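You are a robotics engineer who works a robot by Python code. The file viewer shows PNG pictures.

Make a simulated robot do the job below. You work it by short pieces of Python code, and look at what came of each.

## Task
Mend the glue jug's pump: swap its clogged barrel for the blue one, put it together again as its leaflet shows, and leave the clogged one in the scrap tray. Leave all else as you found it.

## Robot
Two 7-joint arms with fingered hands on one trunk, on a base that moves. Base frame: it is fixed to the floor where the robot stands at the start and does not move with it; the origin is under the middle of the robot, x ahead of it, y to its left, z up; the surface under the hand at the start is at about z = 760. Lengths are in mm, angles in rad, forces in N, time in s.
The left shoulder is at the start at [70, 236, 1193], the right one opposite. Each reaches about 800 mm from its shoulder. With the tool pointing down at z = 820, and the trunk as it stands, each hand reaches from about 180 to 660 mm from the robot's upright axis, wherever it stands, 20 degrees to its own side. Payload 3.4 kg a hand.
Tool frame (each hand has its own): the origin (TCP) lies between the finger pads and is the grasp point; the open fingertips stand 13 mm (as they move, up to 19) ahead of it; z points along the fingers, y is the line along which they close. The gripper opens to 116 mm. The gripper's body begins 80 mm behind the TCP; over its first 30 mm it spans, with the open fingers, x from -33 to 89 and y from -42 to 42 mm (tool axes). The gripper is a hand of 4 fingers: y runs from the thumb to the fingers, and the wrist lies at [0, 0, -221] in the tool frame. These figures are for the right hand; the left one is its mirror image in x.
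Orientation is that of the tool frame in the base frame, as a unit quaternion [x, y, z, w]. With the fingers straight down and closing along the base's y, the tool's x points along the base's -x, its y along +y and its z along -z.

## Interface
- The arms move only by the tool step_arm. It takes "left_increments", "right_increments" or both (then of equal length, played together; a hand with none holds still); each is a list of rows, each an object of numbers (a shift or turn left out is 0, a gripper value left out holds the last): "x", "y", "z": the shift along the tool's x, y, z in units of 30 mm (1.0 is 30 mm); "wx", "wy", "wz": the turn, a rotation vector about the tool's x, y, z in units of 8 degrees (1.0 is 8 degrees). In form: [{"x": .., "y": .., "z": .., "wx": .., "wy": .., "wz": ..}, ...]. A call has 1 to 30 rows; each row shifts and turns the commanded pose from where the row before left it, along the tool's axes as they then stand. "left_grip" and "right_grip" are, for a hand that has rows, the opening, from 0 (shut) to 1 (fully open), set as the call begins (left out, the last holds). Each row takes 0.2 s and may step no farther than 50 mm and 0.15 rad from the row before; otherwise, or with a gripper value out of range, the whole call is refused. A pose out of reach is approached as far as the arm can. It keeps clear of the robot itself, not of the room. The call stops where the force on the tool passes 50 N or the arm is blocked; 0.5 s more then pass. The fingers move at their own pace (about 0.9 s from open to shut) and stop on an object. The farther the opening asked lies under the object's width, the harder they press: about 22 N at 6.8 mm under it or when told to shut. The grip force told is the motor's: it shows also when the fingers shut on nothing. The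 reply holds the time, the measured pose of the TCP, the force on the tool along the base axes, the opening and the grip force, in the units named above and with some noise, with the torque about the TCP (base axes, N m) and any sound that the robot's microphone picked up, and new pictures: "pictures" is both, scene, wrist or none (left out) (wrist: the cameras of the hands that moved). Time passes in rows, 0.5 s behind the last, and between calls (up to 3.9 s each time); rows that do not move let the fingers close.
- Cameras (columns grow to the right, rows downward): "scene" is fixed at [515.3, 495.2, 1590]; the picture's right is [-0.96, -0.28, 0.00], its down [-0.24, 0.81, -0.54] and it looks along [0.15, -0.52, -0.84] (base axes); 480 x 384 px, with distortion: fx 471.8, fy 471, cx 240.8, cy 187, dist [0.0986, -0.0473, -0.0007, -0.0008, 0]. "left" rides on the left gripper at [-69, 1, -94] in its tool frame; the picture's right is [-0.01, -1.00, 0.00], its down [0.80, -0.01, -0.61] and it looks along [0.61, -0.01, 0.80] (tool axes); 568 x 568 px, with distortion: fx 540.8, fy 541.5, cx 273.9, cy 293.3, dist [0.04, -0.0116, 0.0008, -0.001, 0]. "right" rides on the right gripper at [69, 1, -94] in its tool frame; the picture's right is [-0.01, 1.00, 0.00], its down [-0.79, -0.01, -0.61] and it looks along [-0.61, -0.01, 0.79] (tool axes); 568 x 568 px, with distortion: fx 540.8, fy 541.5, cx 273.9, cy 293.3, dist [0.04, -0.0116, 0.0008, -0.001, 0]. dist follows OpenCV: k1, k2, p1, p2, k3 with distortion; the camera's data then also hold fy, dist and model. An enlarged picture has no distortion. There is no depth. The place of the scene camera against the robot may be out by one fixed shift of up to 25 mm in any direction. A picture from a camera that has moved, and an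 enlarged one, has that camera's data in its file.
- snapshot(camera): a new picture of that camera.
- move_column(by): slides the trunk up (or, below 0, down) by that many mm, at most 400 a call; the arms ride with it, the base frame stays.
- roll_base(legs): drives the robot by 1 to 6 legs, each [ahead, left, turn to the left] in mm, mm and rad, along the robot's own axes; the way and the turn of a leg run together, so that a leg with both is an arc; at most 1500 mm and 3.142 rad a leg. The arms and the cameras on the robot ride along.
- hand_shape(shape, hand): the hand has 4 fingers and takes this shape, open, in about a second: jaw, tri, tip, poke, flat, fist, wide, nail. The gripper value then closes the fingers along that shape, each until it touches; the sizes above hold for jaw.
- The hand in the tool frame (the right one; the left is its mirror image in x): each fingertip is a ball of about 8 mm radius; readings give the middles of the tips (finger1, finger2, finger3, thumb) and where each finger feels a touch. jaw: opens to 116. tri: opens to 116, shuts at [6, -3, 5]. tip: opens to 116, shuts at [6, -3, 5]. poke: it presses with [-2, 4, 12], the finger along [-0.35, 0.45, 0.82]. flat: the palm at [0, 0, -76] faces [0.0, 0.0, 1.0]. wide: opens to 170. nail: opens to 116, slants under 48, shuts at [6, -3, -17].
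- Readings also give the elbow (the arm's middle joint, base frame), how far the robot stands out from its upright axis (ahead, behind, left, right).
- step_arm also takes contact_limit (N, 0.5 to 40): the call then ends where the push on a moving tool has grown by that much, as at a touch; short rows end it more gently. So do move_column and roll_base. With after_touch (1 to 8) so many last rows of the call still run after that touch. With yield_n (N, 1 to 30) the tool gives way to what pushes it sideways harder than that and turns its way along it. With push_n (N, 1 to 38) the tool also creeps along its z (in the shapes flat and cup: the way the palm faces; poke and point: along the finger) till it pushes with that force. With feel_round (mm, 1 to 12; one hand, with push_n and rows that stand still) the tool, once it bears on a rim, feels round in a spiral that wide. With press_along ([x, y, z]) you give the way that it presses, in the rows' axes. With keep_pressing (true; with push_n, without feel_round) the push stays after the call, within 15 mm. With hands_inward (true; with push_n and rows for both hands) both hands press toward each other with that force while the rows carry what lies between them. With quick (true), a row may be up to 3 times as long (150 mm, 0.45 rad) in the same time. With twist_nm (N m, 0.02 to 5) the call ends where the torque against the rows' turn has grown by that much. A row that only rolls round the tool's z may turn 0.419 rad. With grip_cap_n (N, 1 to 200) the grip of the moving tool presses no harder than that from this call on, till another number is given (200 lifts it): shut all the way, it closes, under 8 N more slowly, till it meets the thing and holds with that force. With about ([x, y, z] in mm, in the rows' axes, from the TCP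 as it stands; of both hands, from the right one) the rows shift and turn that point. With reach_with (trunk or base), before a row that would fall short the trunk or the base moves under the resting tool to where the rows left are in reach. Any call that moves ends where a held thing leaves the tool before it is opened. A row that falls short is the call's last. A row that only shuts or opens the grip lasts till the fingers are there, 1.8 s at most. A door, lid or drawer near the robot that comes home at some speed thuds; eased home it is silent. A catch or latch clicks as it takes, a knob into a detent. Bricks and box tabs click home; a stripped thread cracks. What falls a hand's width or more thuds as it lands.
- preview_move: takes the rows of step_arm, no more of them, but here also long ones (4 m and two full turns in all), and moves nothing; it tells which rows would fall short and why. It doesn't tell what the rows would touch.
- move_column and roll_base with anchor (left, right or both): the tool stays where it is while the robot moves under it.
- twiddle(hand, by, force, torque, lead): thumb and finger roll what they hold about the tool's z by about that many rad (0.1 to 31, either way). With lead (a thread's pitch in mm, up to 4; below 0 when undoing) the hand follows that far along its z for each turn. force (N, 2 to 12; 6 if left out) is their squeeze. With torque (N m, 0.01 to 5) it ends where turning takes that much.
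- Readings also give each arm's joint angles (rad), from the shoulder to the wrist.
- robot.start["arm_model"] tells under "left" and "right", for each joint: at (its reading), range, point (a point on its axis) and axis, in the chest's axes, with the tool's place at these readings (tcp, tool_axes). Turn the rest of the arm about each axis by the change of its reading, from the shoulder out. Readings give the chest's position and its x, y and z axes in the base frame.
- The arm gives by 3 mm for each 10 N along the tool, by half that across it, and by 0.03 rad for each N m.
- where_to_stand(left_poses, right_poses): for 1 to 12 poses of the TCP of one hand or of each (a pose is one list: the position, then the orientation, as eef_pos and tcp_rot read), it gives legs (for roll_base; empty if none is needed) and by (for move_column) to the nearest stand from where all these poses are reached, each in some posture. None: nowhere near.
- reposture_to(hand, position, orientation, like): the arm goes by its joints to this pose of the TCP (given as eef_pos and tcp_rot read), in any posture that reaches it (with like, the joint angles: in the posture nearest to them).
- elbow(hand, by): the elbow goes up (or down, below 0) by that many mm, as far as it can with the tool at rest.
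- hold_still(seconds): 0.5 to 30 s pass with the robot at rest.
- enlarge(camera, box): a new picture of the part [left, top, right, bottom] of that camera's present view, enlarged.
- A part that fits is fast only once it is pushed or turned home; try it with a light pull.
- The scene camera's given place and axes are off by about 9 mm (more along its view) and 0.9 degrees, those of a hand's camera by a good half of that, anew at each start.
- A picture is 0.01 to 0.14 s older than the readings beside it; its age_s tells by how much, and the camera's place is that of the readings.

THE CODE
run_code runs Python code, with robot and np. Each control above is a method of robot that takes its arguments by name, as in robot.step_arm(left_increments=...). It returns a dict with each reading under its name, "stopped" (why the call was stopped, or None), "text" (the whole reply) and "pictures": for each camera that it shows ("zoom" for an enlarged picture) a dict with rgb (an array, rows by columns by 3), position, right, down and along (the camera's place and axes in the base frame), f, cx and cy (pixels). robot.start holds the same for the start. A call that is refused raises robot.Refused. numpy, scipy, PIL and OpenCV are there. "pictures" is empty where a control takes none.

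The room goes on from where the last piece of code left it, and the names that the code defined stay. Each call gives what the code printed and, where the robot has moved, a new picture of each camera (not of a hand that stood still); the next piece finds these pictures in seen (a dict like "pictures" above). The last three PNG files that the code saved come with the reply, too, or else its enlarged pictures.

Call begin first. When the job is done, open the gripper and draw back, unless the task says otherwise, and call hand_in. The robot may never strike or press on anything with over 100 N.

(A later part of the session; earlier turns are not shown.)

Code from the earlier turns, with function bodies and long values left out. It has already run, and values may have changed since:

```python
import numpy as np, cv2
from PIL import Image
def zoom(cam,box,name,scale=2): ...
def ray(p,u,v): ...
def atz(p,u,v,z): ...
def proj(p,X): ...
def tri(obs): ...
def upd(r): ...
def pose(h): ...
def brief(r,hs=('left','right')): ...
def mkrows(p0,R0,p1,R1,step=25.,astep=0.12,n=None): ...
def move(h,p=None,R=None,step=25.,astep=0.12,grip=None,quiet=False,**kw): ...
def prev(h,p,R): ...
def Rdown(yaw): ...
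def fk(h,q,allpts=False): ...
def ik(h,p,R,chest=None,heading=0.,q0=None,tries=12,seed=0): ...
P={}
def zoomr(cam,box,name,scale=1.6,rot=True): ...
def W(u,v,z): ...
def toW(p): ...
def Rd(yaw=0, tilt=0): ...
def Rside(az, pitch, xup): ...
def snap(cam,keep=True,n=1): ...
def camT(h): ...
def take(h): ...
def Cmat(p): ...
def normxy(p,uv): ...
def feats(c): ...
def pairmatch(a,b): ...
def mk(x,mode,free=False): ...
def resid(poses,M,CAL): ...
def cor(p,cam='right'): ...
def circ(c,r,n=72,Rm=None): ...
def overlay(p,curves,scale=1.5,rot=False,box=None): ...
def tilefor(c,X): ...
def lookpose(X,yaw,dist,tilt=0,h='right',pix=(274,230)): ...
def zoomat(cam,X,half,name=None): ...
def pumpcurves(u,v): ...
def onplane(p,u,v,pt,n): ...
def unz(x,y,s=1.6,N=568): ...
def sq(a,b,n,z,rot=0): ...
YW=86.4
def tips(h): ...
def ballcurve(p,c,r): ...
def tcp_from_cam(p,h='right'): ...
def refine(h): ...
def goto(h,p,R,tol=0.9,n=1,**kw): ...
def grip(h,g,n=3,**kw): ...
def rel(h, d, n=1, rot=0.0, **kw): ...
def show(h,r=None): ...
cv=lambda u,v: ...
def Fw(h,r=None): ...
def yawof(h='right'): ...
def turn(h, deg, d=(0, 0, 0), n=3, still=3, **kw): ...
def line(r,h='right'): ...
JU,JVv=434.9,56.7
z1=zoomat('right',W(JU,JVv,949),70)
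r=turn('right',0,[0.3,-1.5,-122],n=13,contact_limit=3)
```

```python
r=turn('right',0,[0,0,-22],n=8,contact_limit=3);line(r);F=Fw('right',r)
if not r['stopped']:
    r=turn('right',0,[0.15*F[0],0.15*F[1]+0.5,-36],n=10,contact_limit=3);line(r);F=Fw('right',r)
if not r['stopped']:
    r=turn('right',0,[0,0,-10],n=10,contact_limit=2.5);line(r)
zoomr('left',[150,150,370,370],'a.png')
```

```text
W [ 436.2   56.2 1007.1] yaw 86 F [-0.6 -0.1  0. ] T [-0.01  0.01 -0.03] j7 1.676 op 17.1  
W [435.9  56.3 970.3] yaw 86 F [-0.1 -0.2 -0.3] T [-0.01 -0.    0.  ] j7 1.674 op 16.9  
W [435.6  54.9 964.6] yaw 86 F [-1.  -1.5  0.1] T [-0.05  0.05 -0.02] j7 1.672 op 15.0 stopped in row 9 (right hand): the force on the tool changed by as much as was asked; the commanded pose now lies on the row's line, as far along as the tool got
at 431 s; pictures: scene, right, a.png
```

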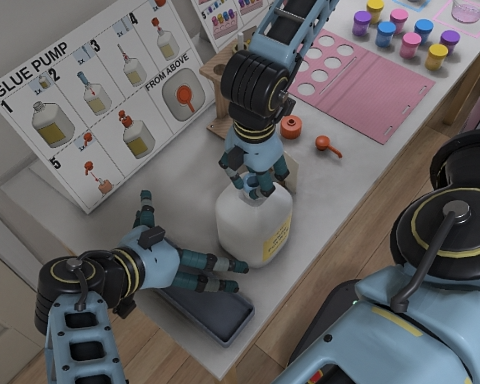

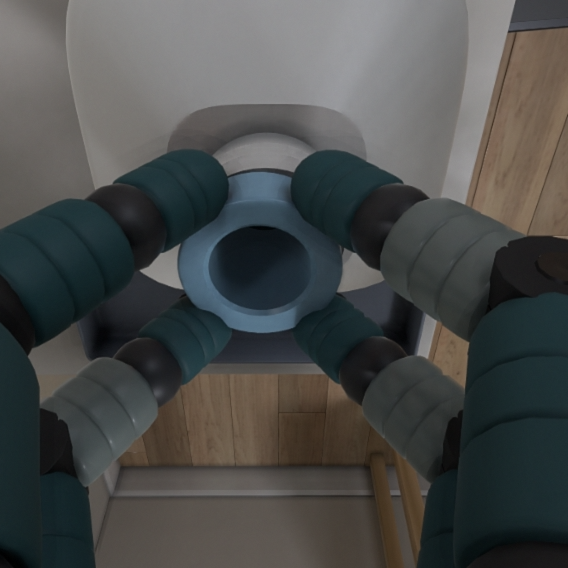

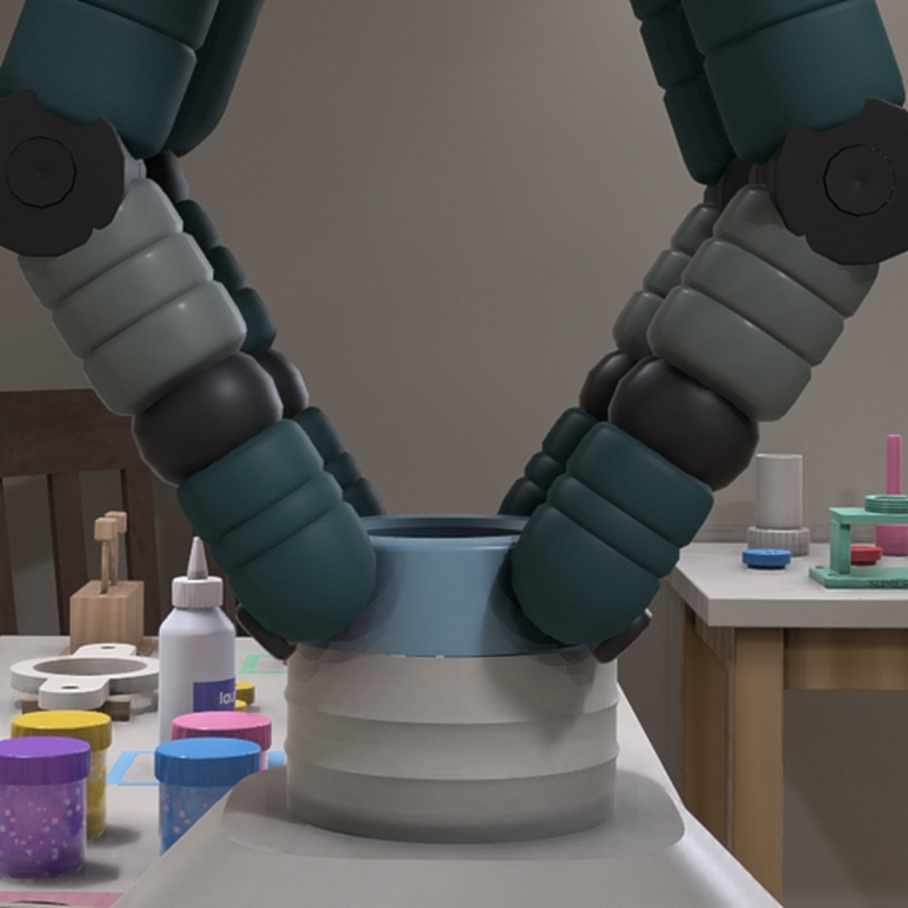

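```python
r=grip('right',0.42,n=5);print(r.get('right_touch'))
r=rel('right',[0,0,65],n=8,contact_limit=3)
z1=zoomat('right',W(JU,JVv,961),90)
Image.fromarray(overlay(z1,[circ(W(JU,JVv,961),12.3)],1.5)).save('a.png')
P['z_l_blue']=zoomr('left',[150,150,370,370],'c.png')
XT=Rd(YW)[:,0]   # tool x in the base frame
r=goto('right',W(643,-199.5,1035)-19*XT,Rd(YW),grip=0.28)
z2=zoomat('right',W(643,-199.5,985),90)
Image.fromarray(overlay(z2,[circ(W(643,-199.5,993),4.5),circ(W(643,-199.5,958),12.3)],1.5)).save('b.png')
```

```text
right W [434.5  55.  963.6] z [0.004, 0.002, -1.0] yaw 86.2 F [0.  0.  0.2] T [-0.02 -0.01 -0.02] open 48.7 ff 0.1 stop None
  tips [[18.8, 32.5, 4.3], [-18.7, 32.1, 4.4], [-18.8, -31.8, 5.2], [18.5, -32.7, 5.2]]
None
right W [ 435.3   56.1 1028.4] z [0.005, 0.003, -1.0] yaw 86.3 F [ 0.1 -0.2  0.2] T [-0.   -0.02  0.  ] open 48.7 ff 0.0 stop None
right W [ 644.6 -180.3 1035.5] z [-0.002, -0.001, -1.0] yaw 86.3 F [ 0.1 -0.3 -0.1] T [0.02 0.01 0.01] open 31.9 ff 0.0 stop None
at 440 s; pictures: scene, right, a.png, c.png, b.png
```

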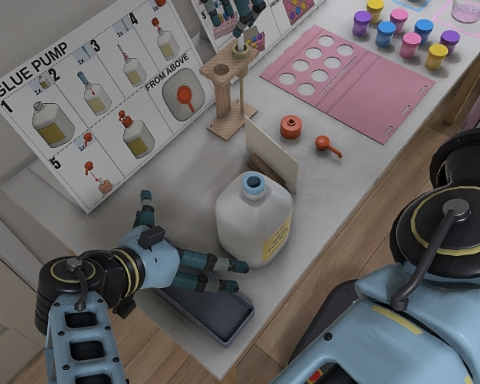

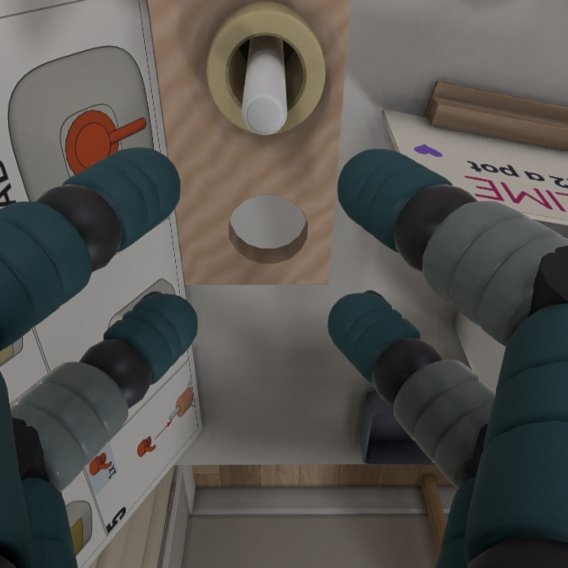

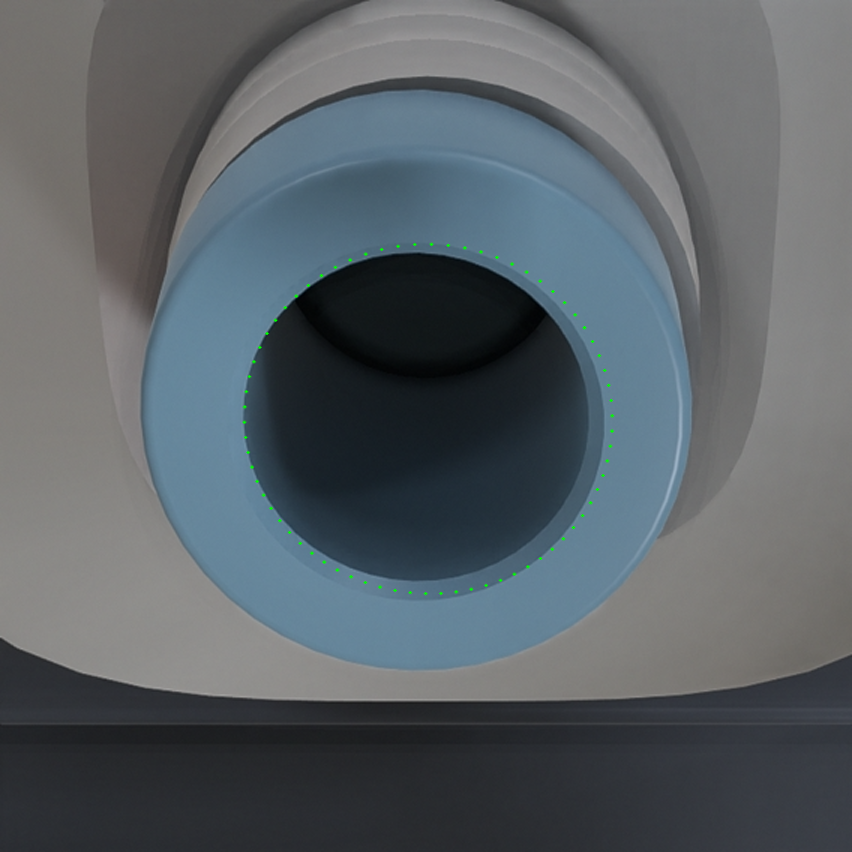

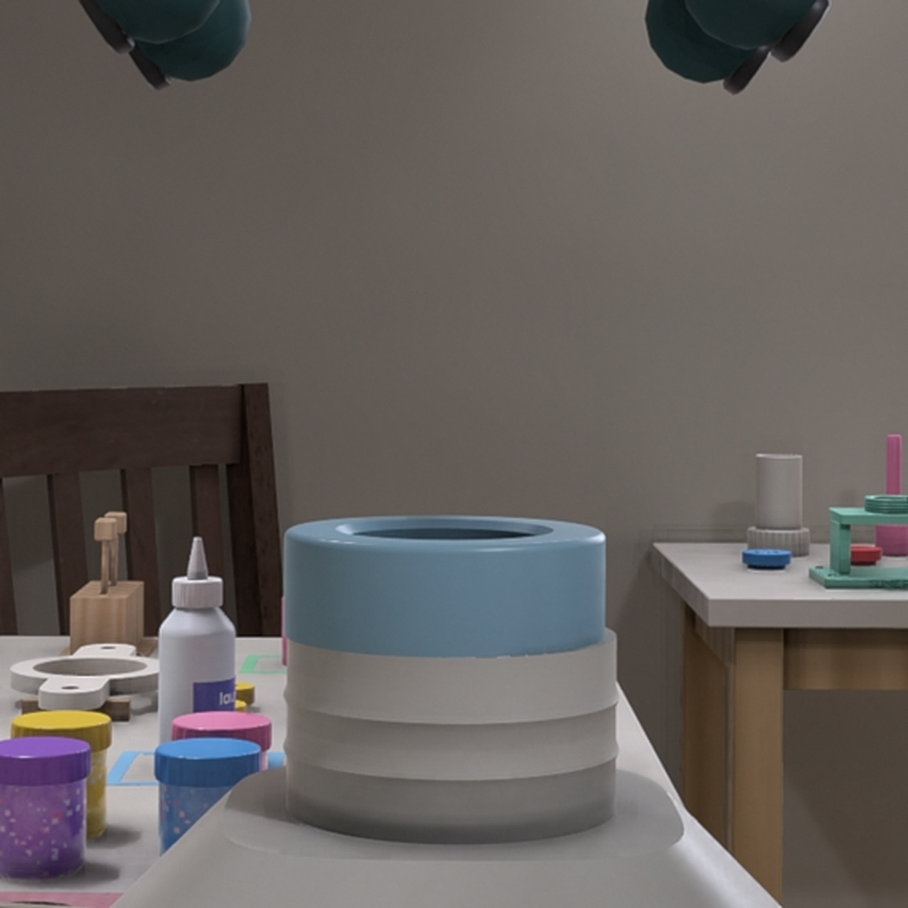

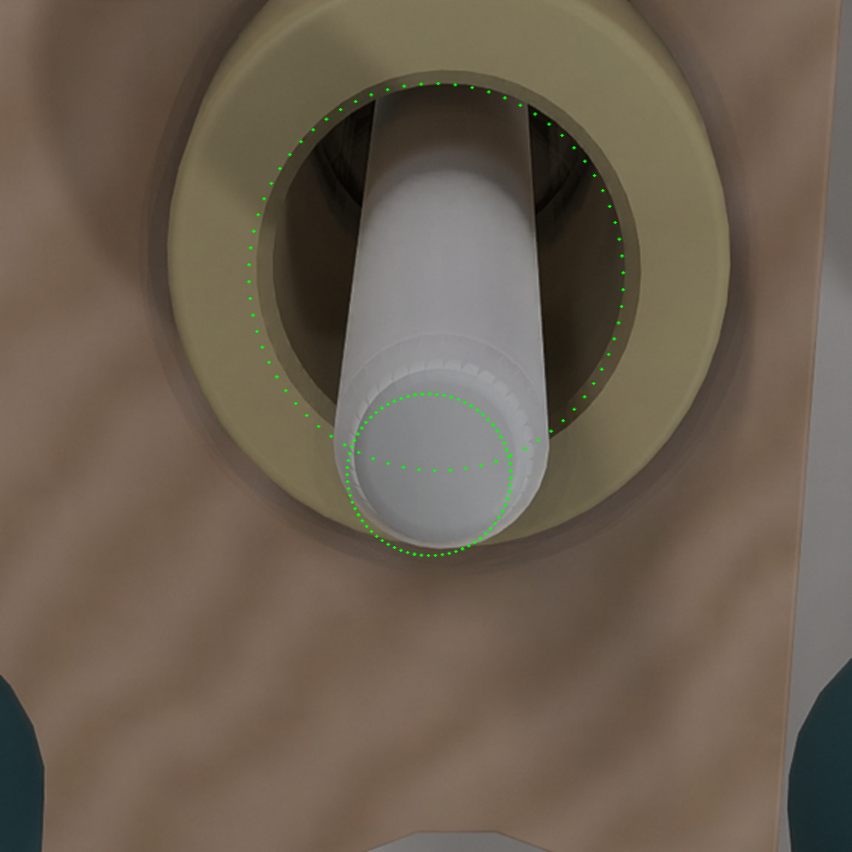

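```python
r=goto('right',W(642.3,-200.4,985.5)-19*XT,Rd(YW),contact_limit=3,step=10)
raw=snap('right',False);pc=cor(raw);p2,R2=tcp_from_cam(raw)
zz=zoomat('right',p2+R2@np.array([19,0,0]),130)
Image.fromarray(overlay(zz,[circ(p2+R2@np.array([19,0,p2[2]-993]),4.8)],1.5)).save('a.png')
zoom('scene',[205,5,275,75],'b.png')
```

```text
right W [ 641.6 -181.6  986.4] z [0.004, 0.004, -1.0] yaw 86.9 F [0.9 0.2 0.2] T [ 0.   -0.01 -0.01] open 31.9 ff 0.0 stop None
at 443 s; pictures: scene, right, a.png, b.png
```

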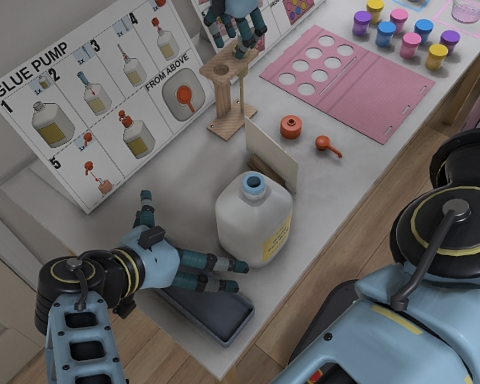

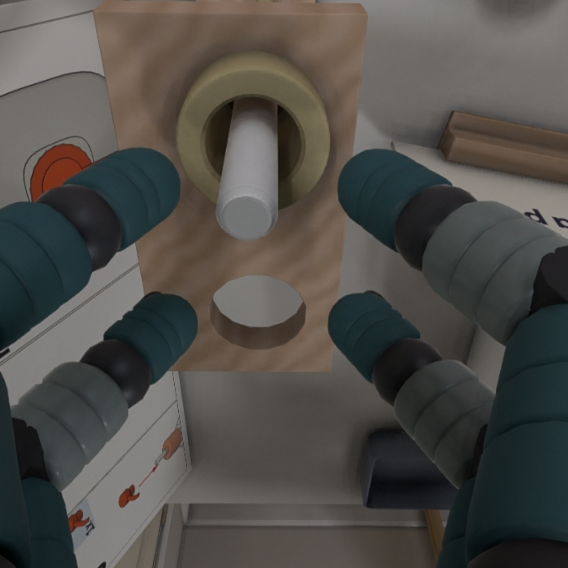

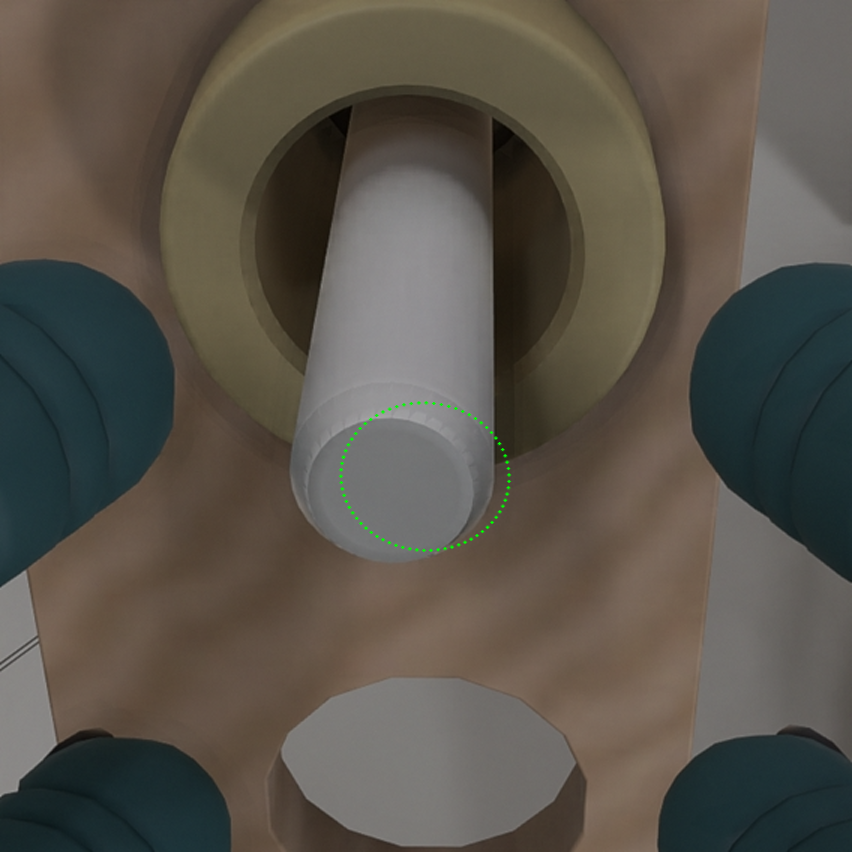

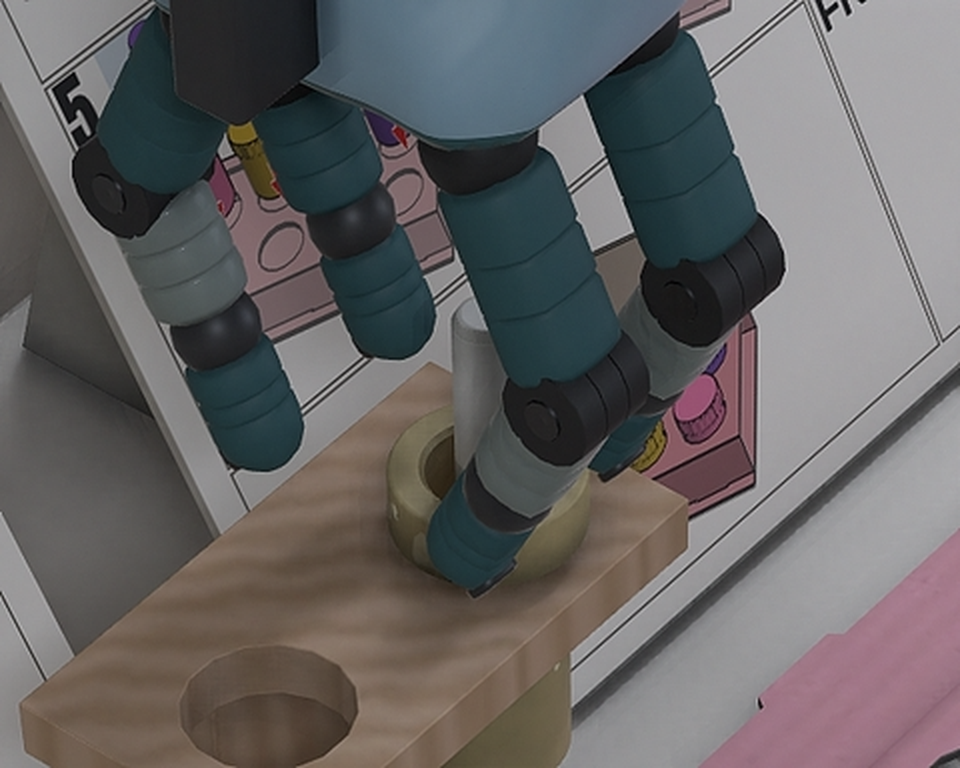

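```python
rel('right',[2.0,0.7,0],n=2)
r=grip('right',0.0,n=8,grip_cap_n=6)
r=grip('right',0.0,n=3,grip_cap_n=10)
r=turn('right',0,[0,0,10],n=8,contact_limit=4);line(r);show('right',r)
zoom('scene',[205,5,275,75],'b.png')
zl=zoomat('left',W(643,-190,975),60);Image.fromarray(zl['rgb'][::-1,::-1]).resize((850,850),Image.LANCZOS).save('a.png')
```

```text
right W [ 643.5 -181.7  986.8] z [0.004, 0.005, -1.0] yaw 86.8 F [-0.2 -0.7 -0.3] T [-0.01  0.01 -0.01] open 31.9 ff 0.0 stop None
right W [ 644.3 -180.4  985.8] z [0.004, 0.005, -1.0] yaw 86.9 F [-0.1  0.   0.2] T [ 0.02 -0.    0.  ] open 4.4 ff 6.3 stop None
   | right_touch: [[18.9, 9.3, 4.3], -, -, [19.4, -2.7, 4.1]]
  tips [[17.9, 14.3, 3.8], [-18.4, 5.7, 3.3], [-18.9, -6.4, 4.5], [19.0, -9.2, 4.1]]
right W [ 644.2 -180.3  985.8] z [0.004, 0.005, -1.0] yaw 86.9 F [-0.3  0.2  0.5] T [-0.01 -0.    0.  ] open 3.5 ff 9.8 stop None
   | right_touch: [[18.1, 9.1, 4.4], -, -, [19.0, -2.8, 5.2]]
  tips [[17.9, 14.3, 3.8], [-18.4, 5.7, 3.3], [-18.9, -6.4, 4.5], [19.0, -8.1, 3.9]]
W [ 643.6 -181.2  995.6] yaw 87 F [ 0.  -0.2  0.1] T [-0.01 -0.01  0.01] j7 0.784 op 3.5  
right W [ 643.6 -181.2  995.6] z [0.004, 0.004, -1.0] yaw 86.8 F [ 0.  -0.2  0.1] T [-0.01 -0.01  0.01] open 3.5 ff 10.3 stop None
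   | right_touch: [[19.7, 9.8, 4.1], -, -, [19.1, -2.9, 4.6]]
at 450 s; pictures: scene, right, b.png, a.png
```

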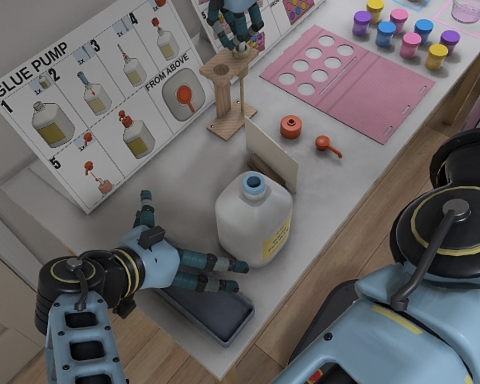

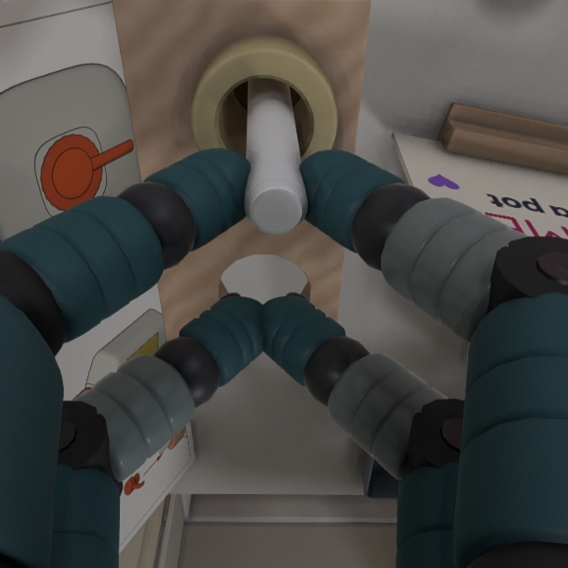

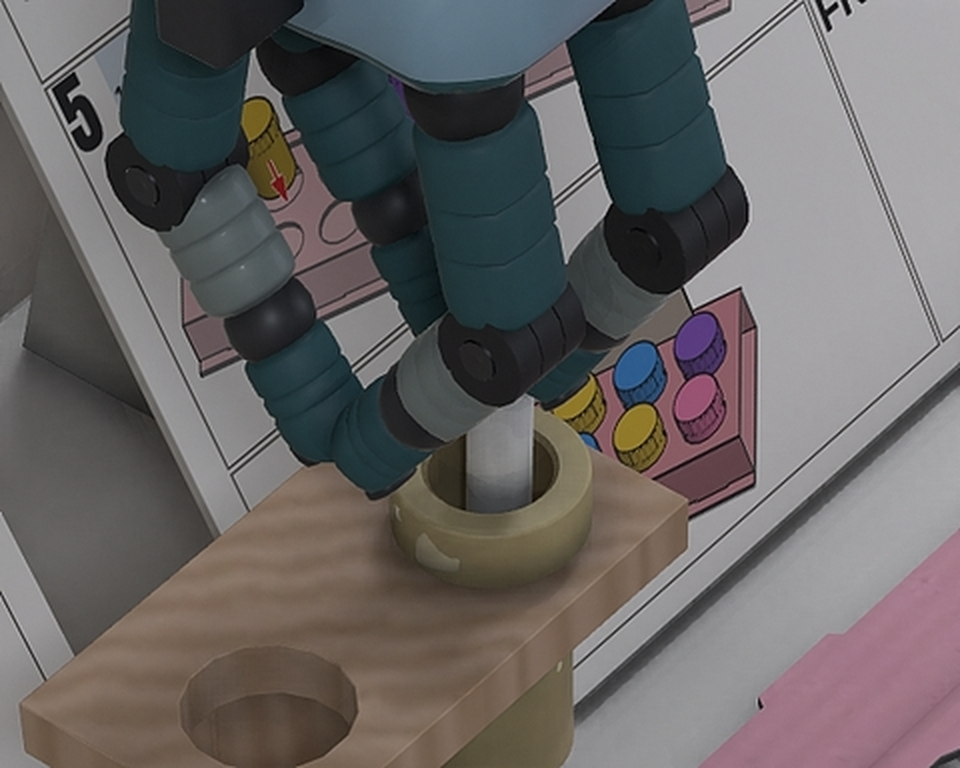

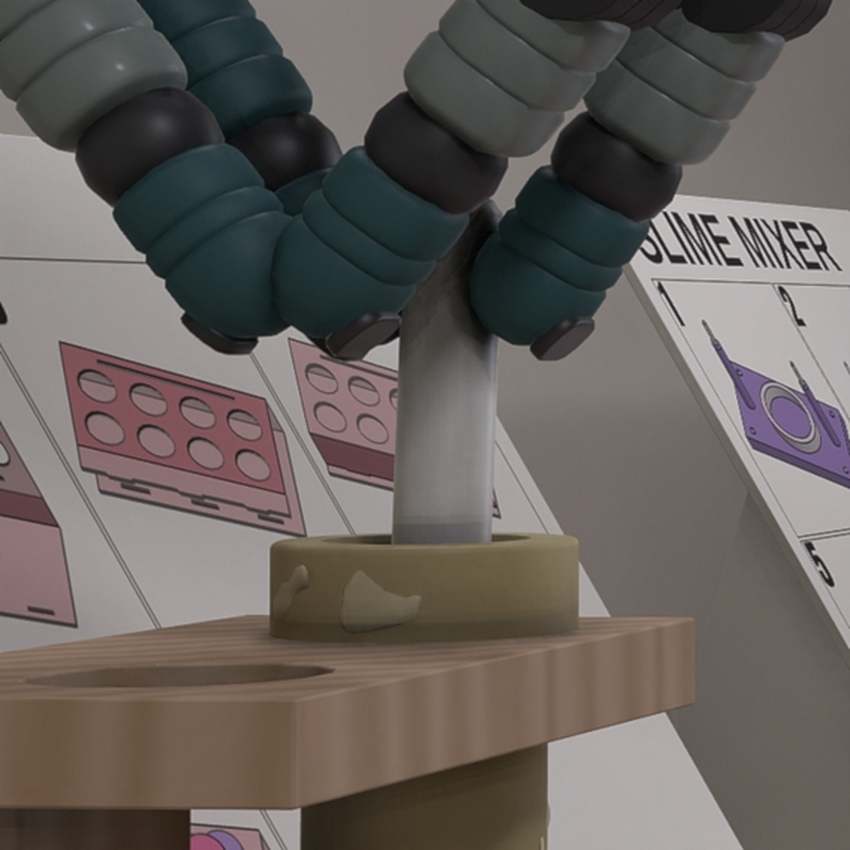

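```python
r=turn('right',0,[2.0,0,0],n=2,still=0);line(r)
r=turn('right',0,[0,0,25],n=8,contact_limit=3,still=0);line(r)
zl=zoomat('left',W(643,-190,985),60);Image.fromarray(zl['rgb'][::-1,::-1]).resize((850,850),Image.LANCZOS).save('a.png')
```

```text
W [ 645.7 -181.   994.7] yaw 87 F [ 1.  -0.2 -0.5] T [-0.02 -0.03  0.  ] j7 0.775 op 3.5  
W [ 645.7 -181.8 1021.9] yaw 87 F [-1.  -0.5 -0.3] T [ 0.01  0.01 -0.01] j7 0.78 op 3.5
at 452 s; pictures: scene, right, a.png
```

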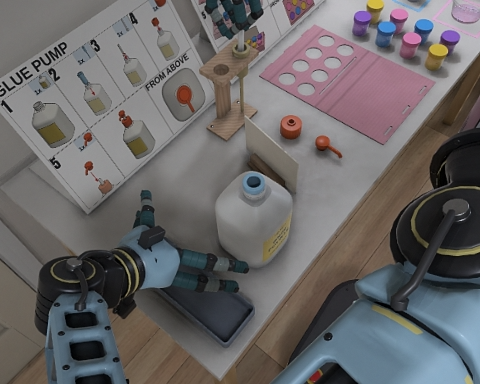

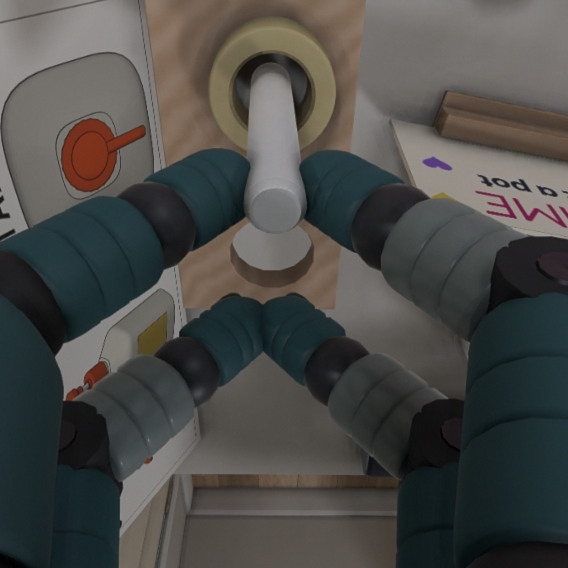

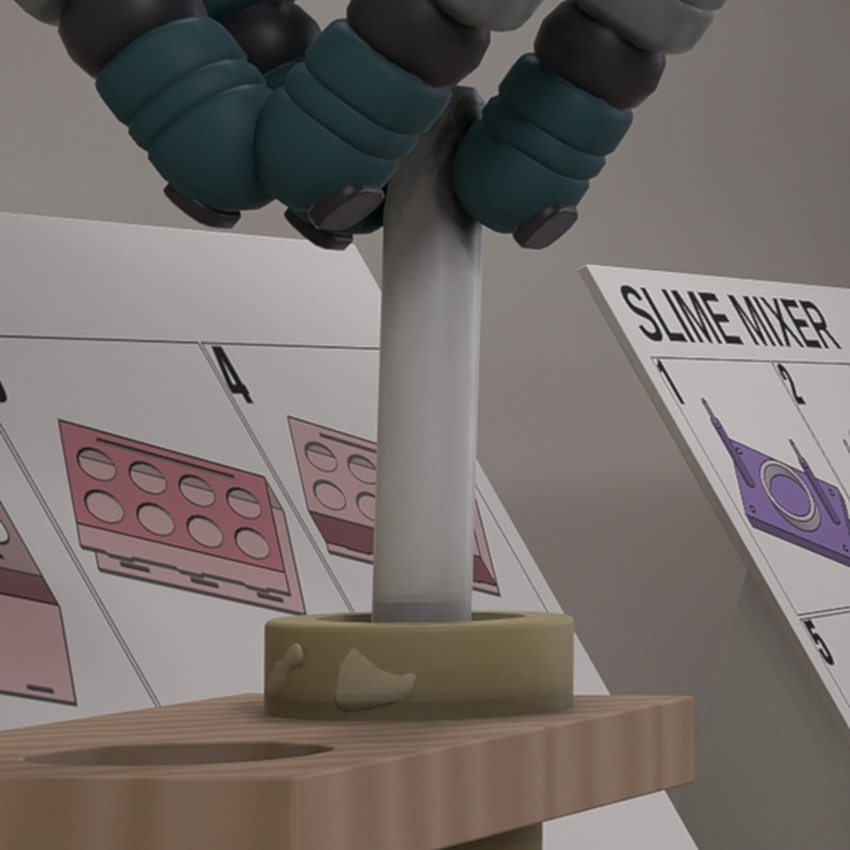

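```python
r=turn('right',0,[-0.6,0.3,48],n=14,contact_limit=3,still=0);line(r)
zl=zoomat('left',W(643,-190,995),70);Image.fromarray(zl['rgb'][::-1,::-1]).resize((850,850),Image.LANCZOS).save('a.png')
```

```text
W [ 645.6 -180.6 1068.5] yaw 87 F [-0.2 -0.3 -0.3] T [-0.    0.03 -0.04] j7 0.785 op 3.5
at 456 s; pictures: scene, right, a.png
```

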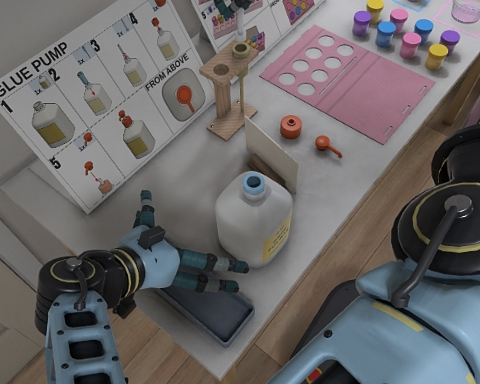

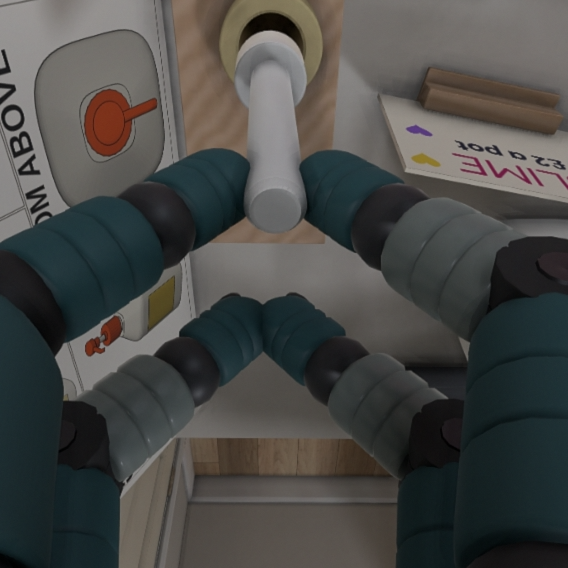

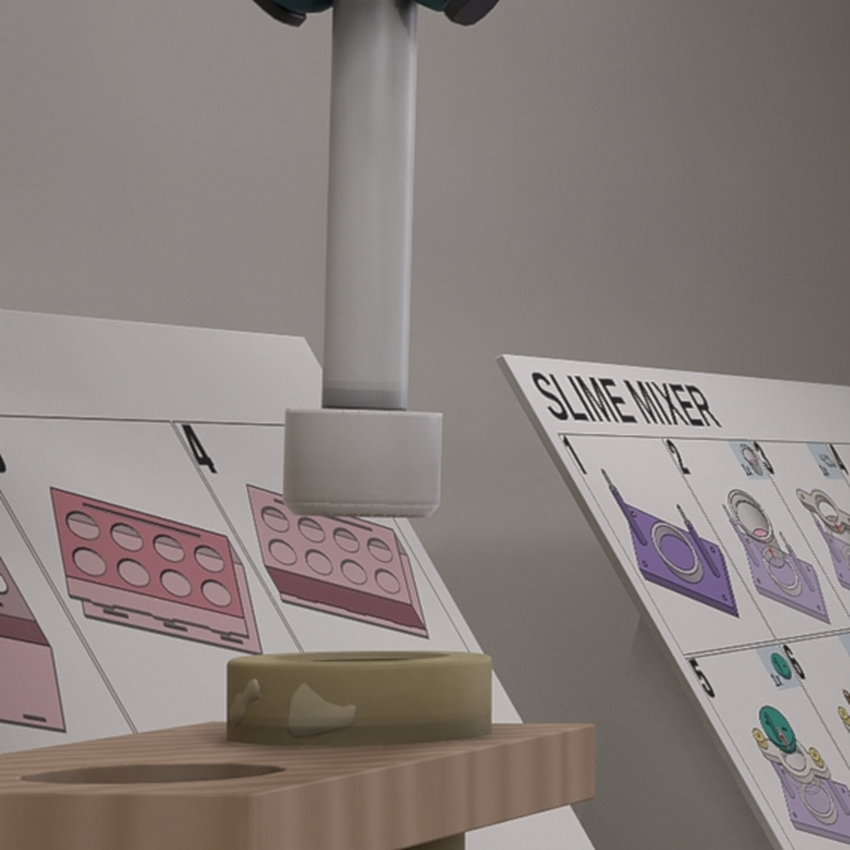

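```python
r=goto('right',W(438.6,76,1078),Rd(86.8),n=0,step=18)
r=goto('right',W(438.6,76,1057),Rd(86.8),step=6,contact_limit=3)
def views(zl=(150,150,370,370)):
    a=zoomr('left',list(zl),'a.png')
    b=cor(robot.enlarge(camera='scene',box=[229,155,279,195])['pictures']['zoom'],'scene')
    Image.fromarray(b['rgb']).resize((960,768),Image.LANCZOS).save('b.png')
    c=zoomat('right',W(JU,JVv,965),80)
    Image.fromarray(c['rgb']).resize((852,852),Image.LANCZOS).save('c.png')
    return a,b,c
vv=views()
```

```text
right W [ 439.6   77.1 1078.5] z [-0.001, -0.006, -1.0] yaw 86.8 F [ 0.5  0.1 -0.4] T [0.04 0.03 0.02] open 3.5 ff 10.0 stop None
   | right_touch: [[20.2, 8.5, 3.7], -, -, [19.6, -2.6, 3.9]]
right W [ 438.4   75.5 1055.9] z [0.005, 0.0, -1.0] yaw 86.8 F [ 0.  -0.7 -0.1] T [-0.02 -0.01  0.01] open 3.5 ff 9.8 stop None
   | right_touch: [[20.0, 9.6, 3.5], -, -, [19.7, -3.6, 3.6]]
at 462 s; pictures: scene, right, a.png, b.png, c.png
```

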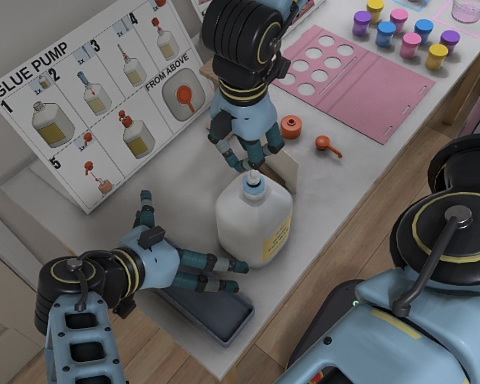

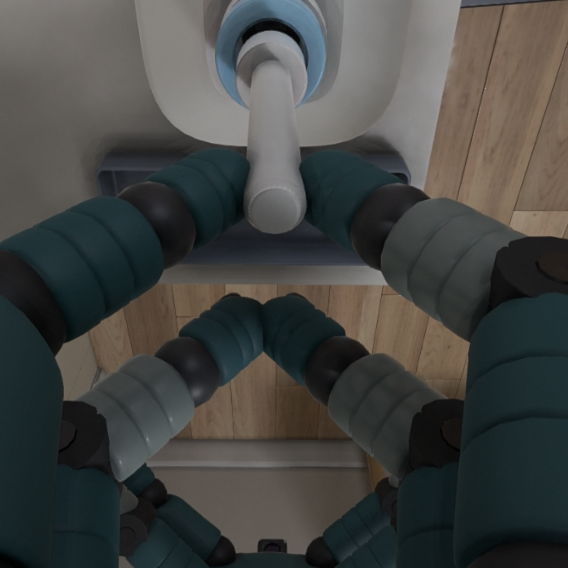

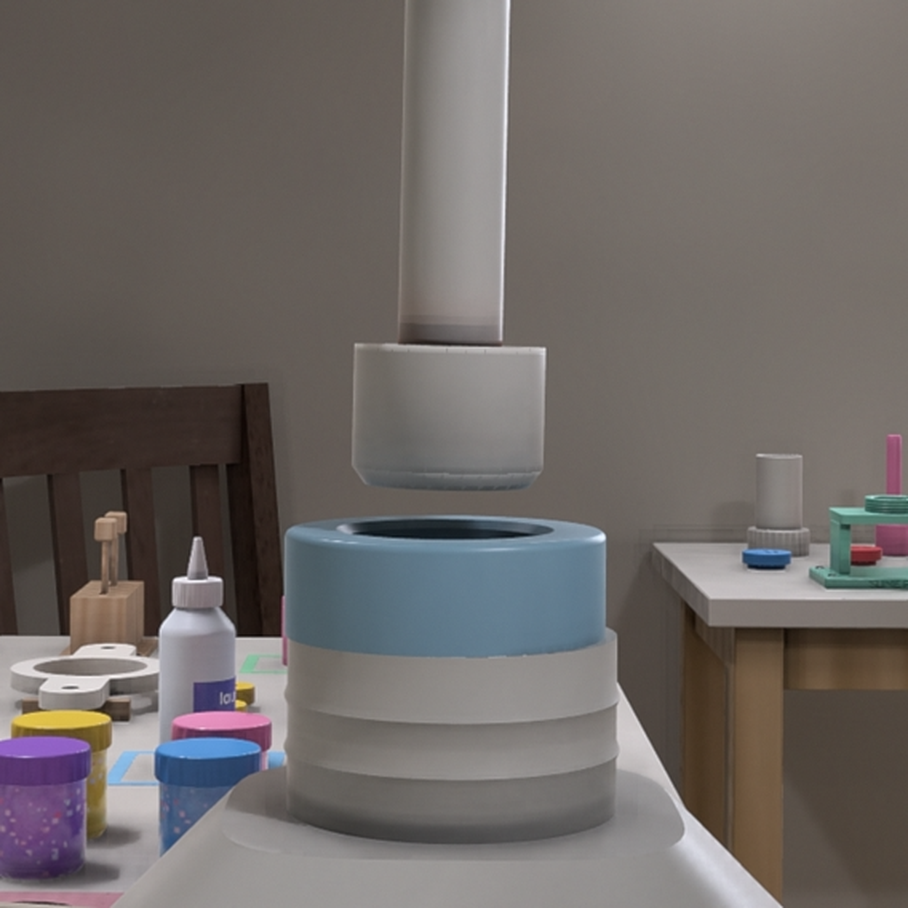

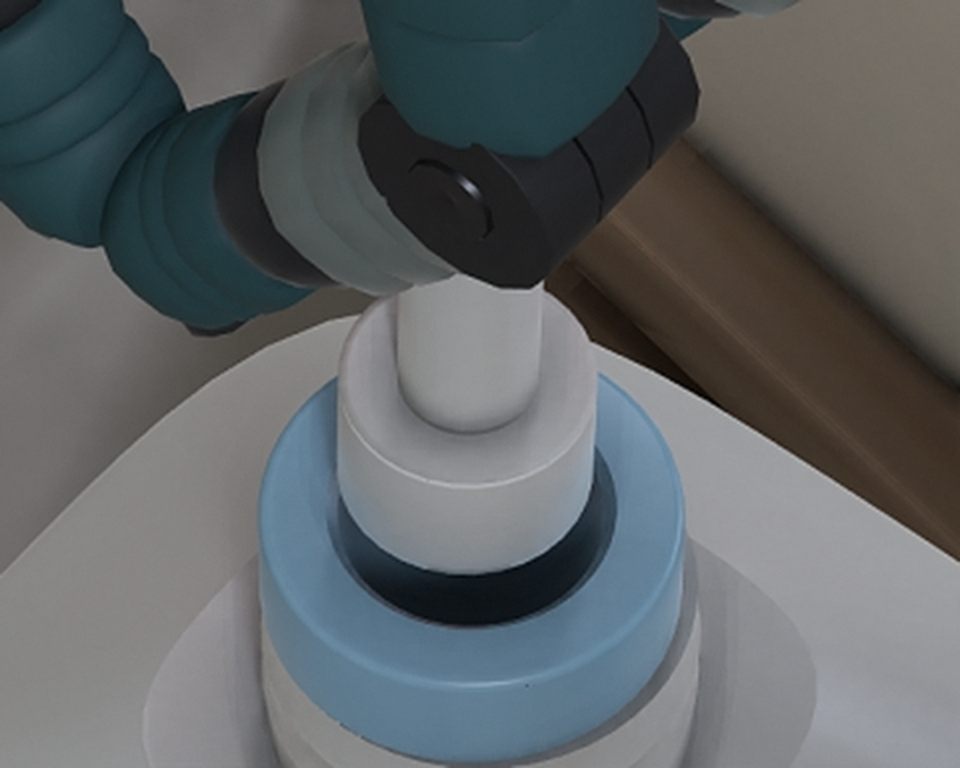

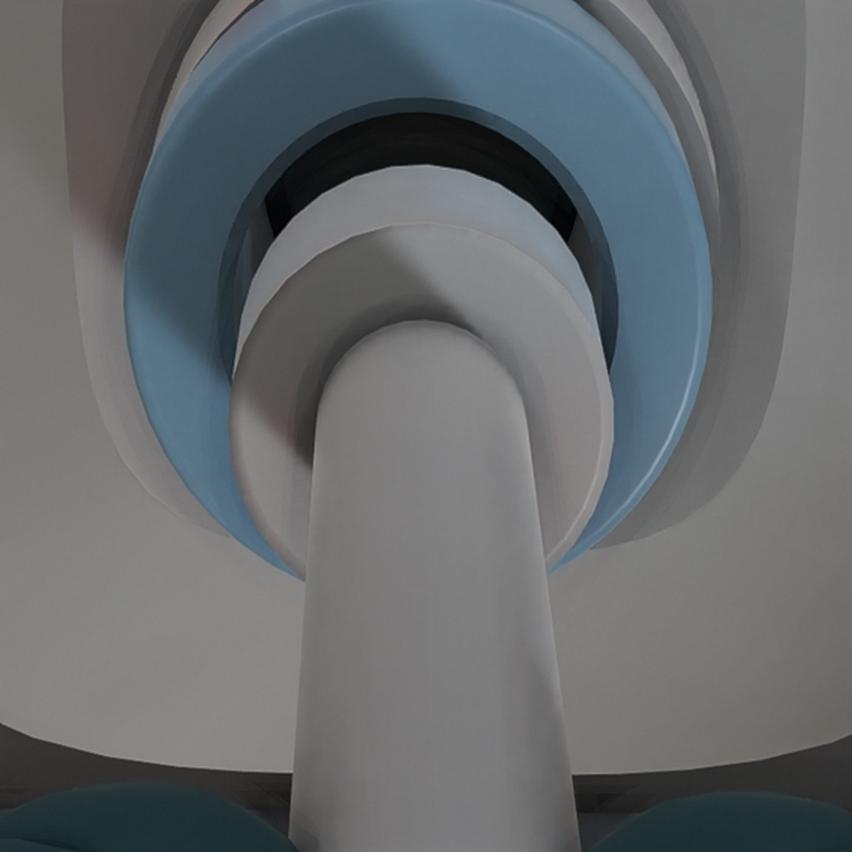

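```python
r=turn('right',0,[0.1,-0.6,-3],n=3,contact_limit=2.5,still=0);line(r)
r=turn('right',0,[0,0,-17],n=14,contact_limit=2.5,still=0);line(r)
if not r['stopped']:
    r=turn('right',0,[0.5,0,-40],n=14,contact_limit=2.5,still=0);line(r)
if not r['stopped']:
    r=turn('right',0,[0,0,-10],n=10,contact_limit=2.5,still=0);line(r)
zoomr('left',[150,150,370,370],'a.png')
```

```text
W [ 436.8   74.6 1053.5] yaw 87 F [-0.3  0.1 -0.1] T [ 0.02 -0.02 -0.02] j7 1.653 op 3.5  
W [ 437.9   73.6 1036.5] yaw 87 F [-0.6 -0.3  0. ] T [-0.01 -0.05 -0.02] j7 1.655 op 3.5  
W [437.9  75.9 995.8] yaw 87 F [-0.5  0.   0.1] T [-0.03  0.02 -0.01] j7 1.651 op 3.5  
W [438.9  75.2 989.4] yaw 87 F [ 0.6 -0.3 -0.2] T [-0.   -0.02  0.02] j7 1.649 op 3.7 stopped in row 10 (right hand): the force on the tool changed by as much as was asked; the commanded pose now lies on the row's line, as far along as the tool got
at 472 s; pictures: scene, right, a.png
```

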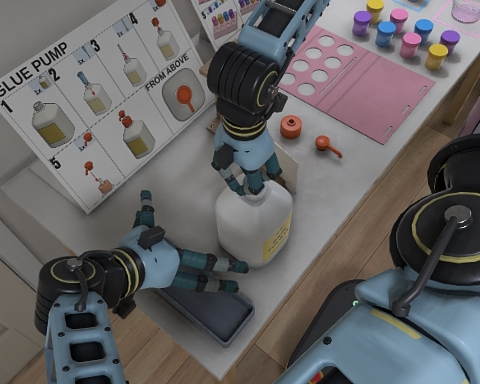

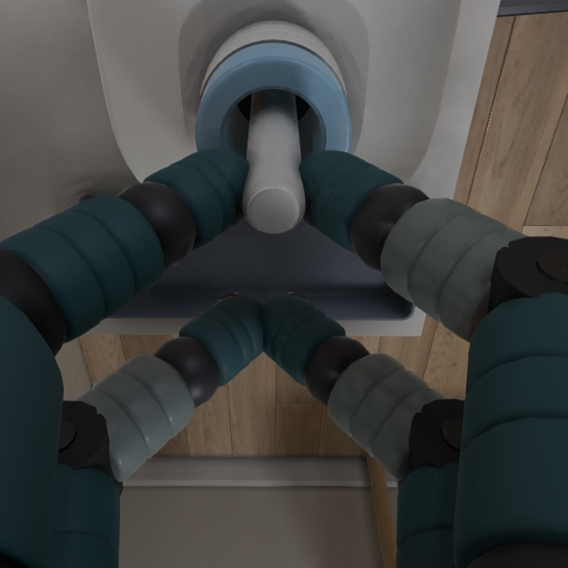

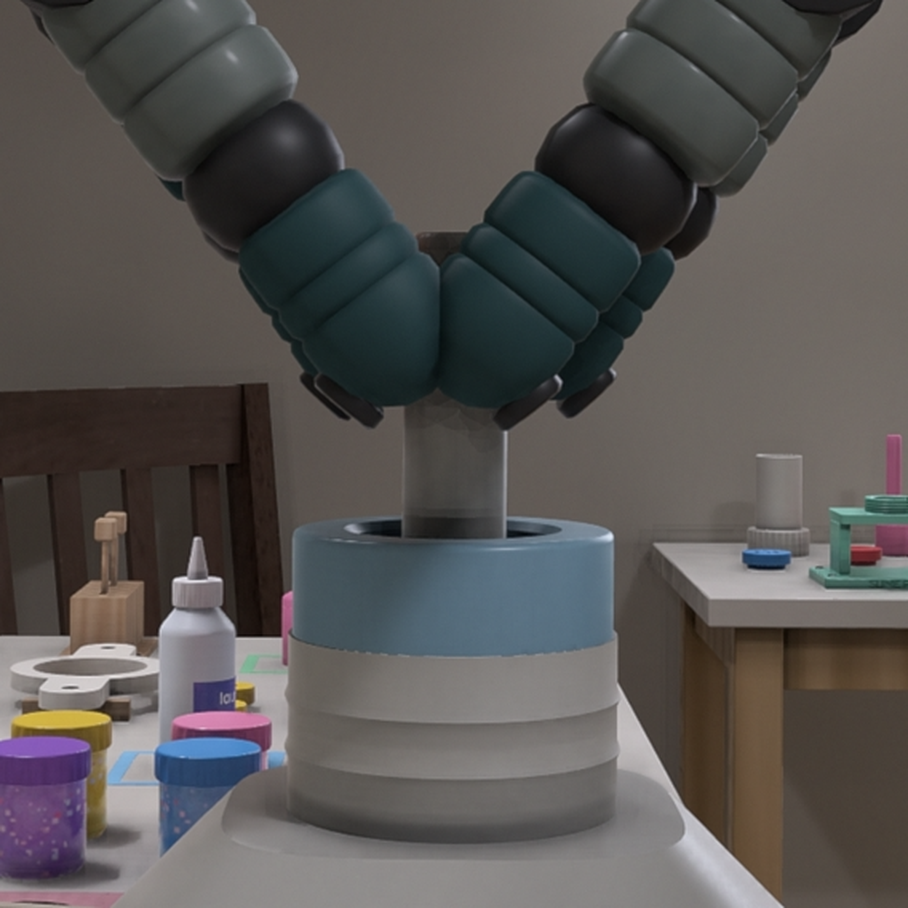

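```python
r=grip('right',0.0,n=2,grip_cap_n=4)
r=grip('right',0.3,n=4)
r=rel('right',[0,0,65],n=8,contact_limit=3)
P['z_l_piston']=zoomr('left',[150,150,370,370],'a.png')
z1=zoomat('right',W(JU,JVv,980),90)
Image.fromarray(overlay(z1,[circ(W(JU,JVv,996),4.8),circ(W(JU,JVv,961),12.3)],1.5)).save('b.png')
r=goto('right',W(518.5,-215,1055),Rd(YW),n=0,grip=0.55)
r=goto('right',W(518.5,-215,840),Rd(YW))
z1=zoomat('right',W(518.5,-215,790),120)
Image.fromarray(overlay(z1,[circ(W(518.5,-215,795),9),circ(W(518.5,-215,790),24)],1.5)).save('c.png')
```

```text
right W [438.8  73.9 988.7] z [0.006, -0.002, -1.0] yaw 86.8 F [-0.   0.2  1.4] T [0.   0.   0.02] open 3.1 ff 4.7 stop None
   | right_touch: [[19.9, 9.3, 3.8], -, -, [20.2, -3.7, 4.6]]
  tips [[19.2, 14.1, 3.9], [-18.7, 5.9, 3.9], [-18.7, -6.0, 4.0], [19.8, -8.7, 4.6]]
right W [437.6  74.9 988.8] z [0.004, -0.001, -1.0] yaw 86.8 F [ 0.1 -0.   0.3] T [-0.05  0.02  0.02] open 34.4 ff 0.1 stop None
  tips [[19.2, 25.0, 5.3], [-19.5, 25.2, 5.2], [-18.7, -25.4, 4.5], [18.8, -26.2, 4.9]]
right W [ 438.2   75.3 1052.9] z [0.005, -0.0, -1.0] yaw 86.8 F [ 1.  -0.3 -1.2] T [-0.02 -0.02 -0.01] open 34.4 ff 0.0 stop None
right W [ 516.6 -214.2 1054.4] z [0.002, 0.004, -1.0] yaw 86.3 F [ 0.2 -0.2  0.1] T [-0.02  0.   -0.02] open 63.3 ff 0.1 stop None
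right W [ 517.7 -216.   839. ] z [0.001, 0.004, -1.0] yaw 86.3 F [-0.2 -0.2  0.4] T [-0.01  0.01 -0.02] open 63.4 ff 0.0 stop None
at 484 s; pictures: scene, right, a.png, b.png, c.png
```

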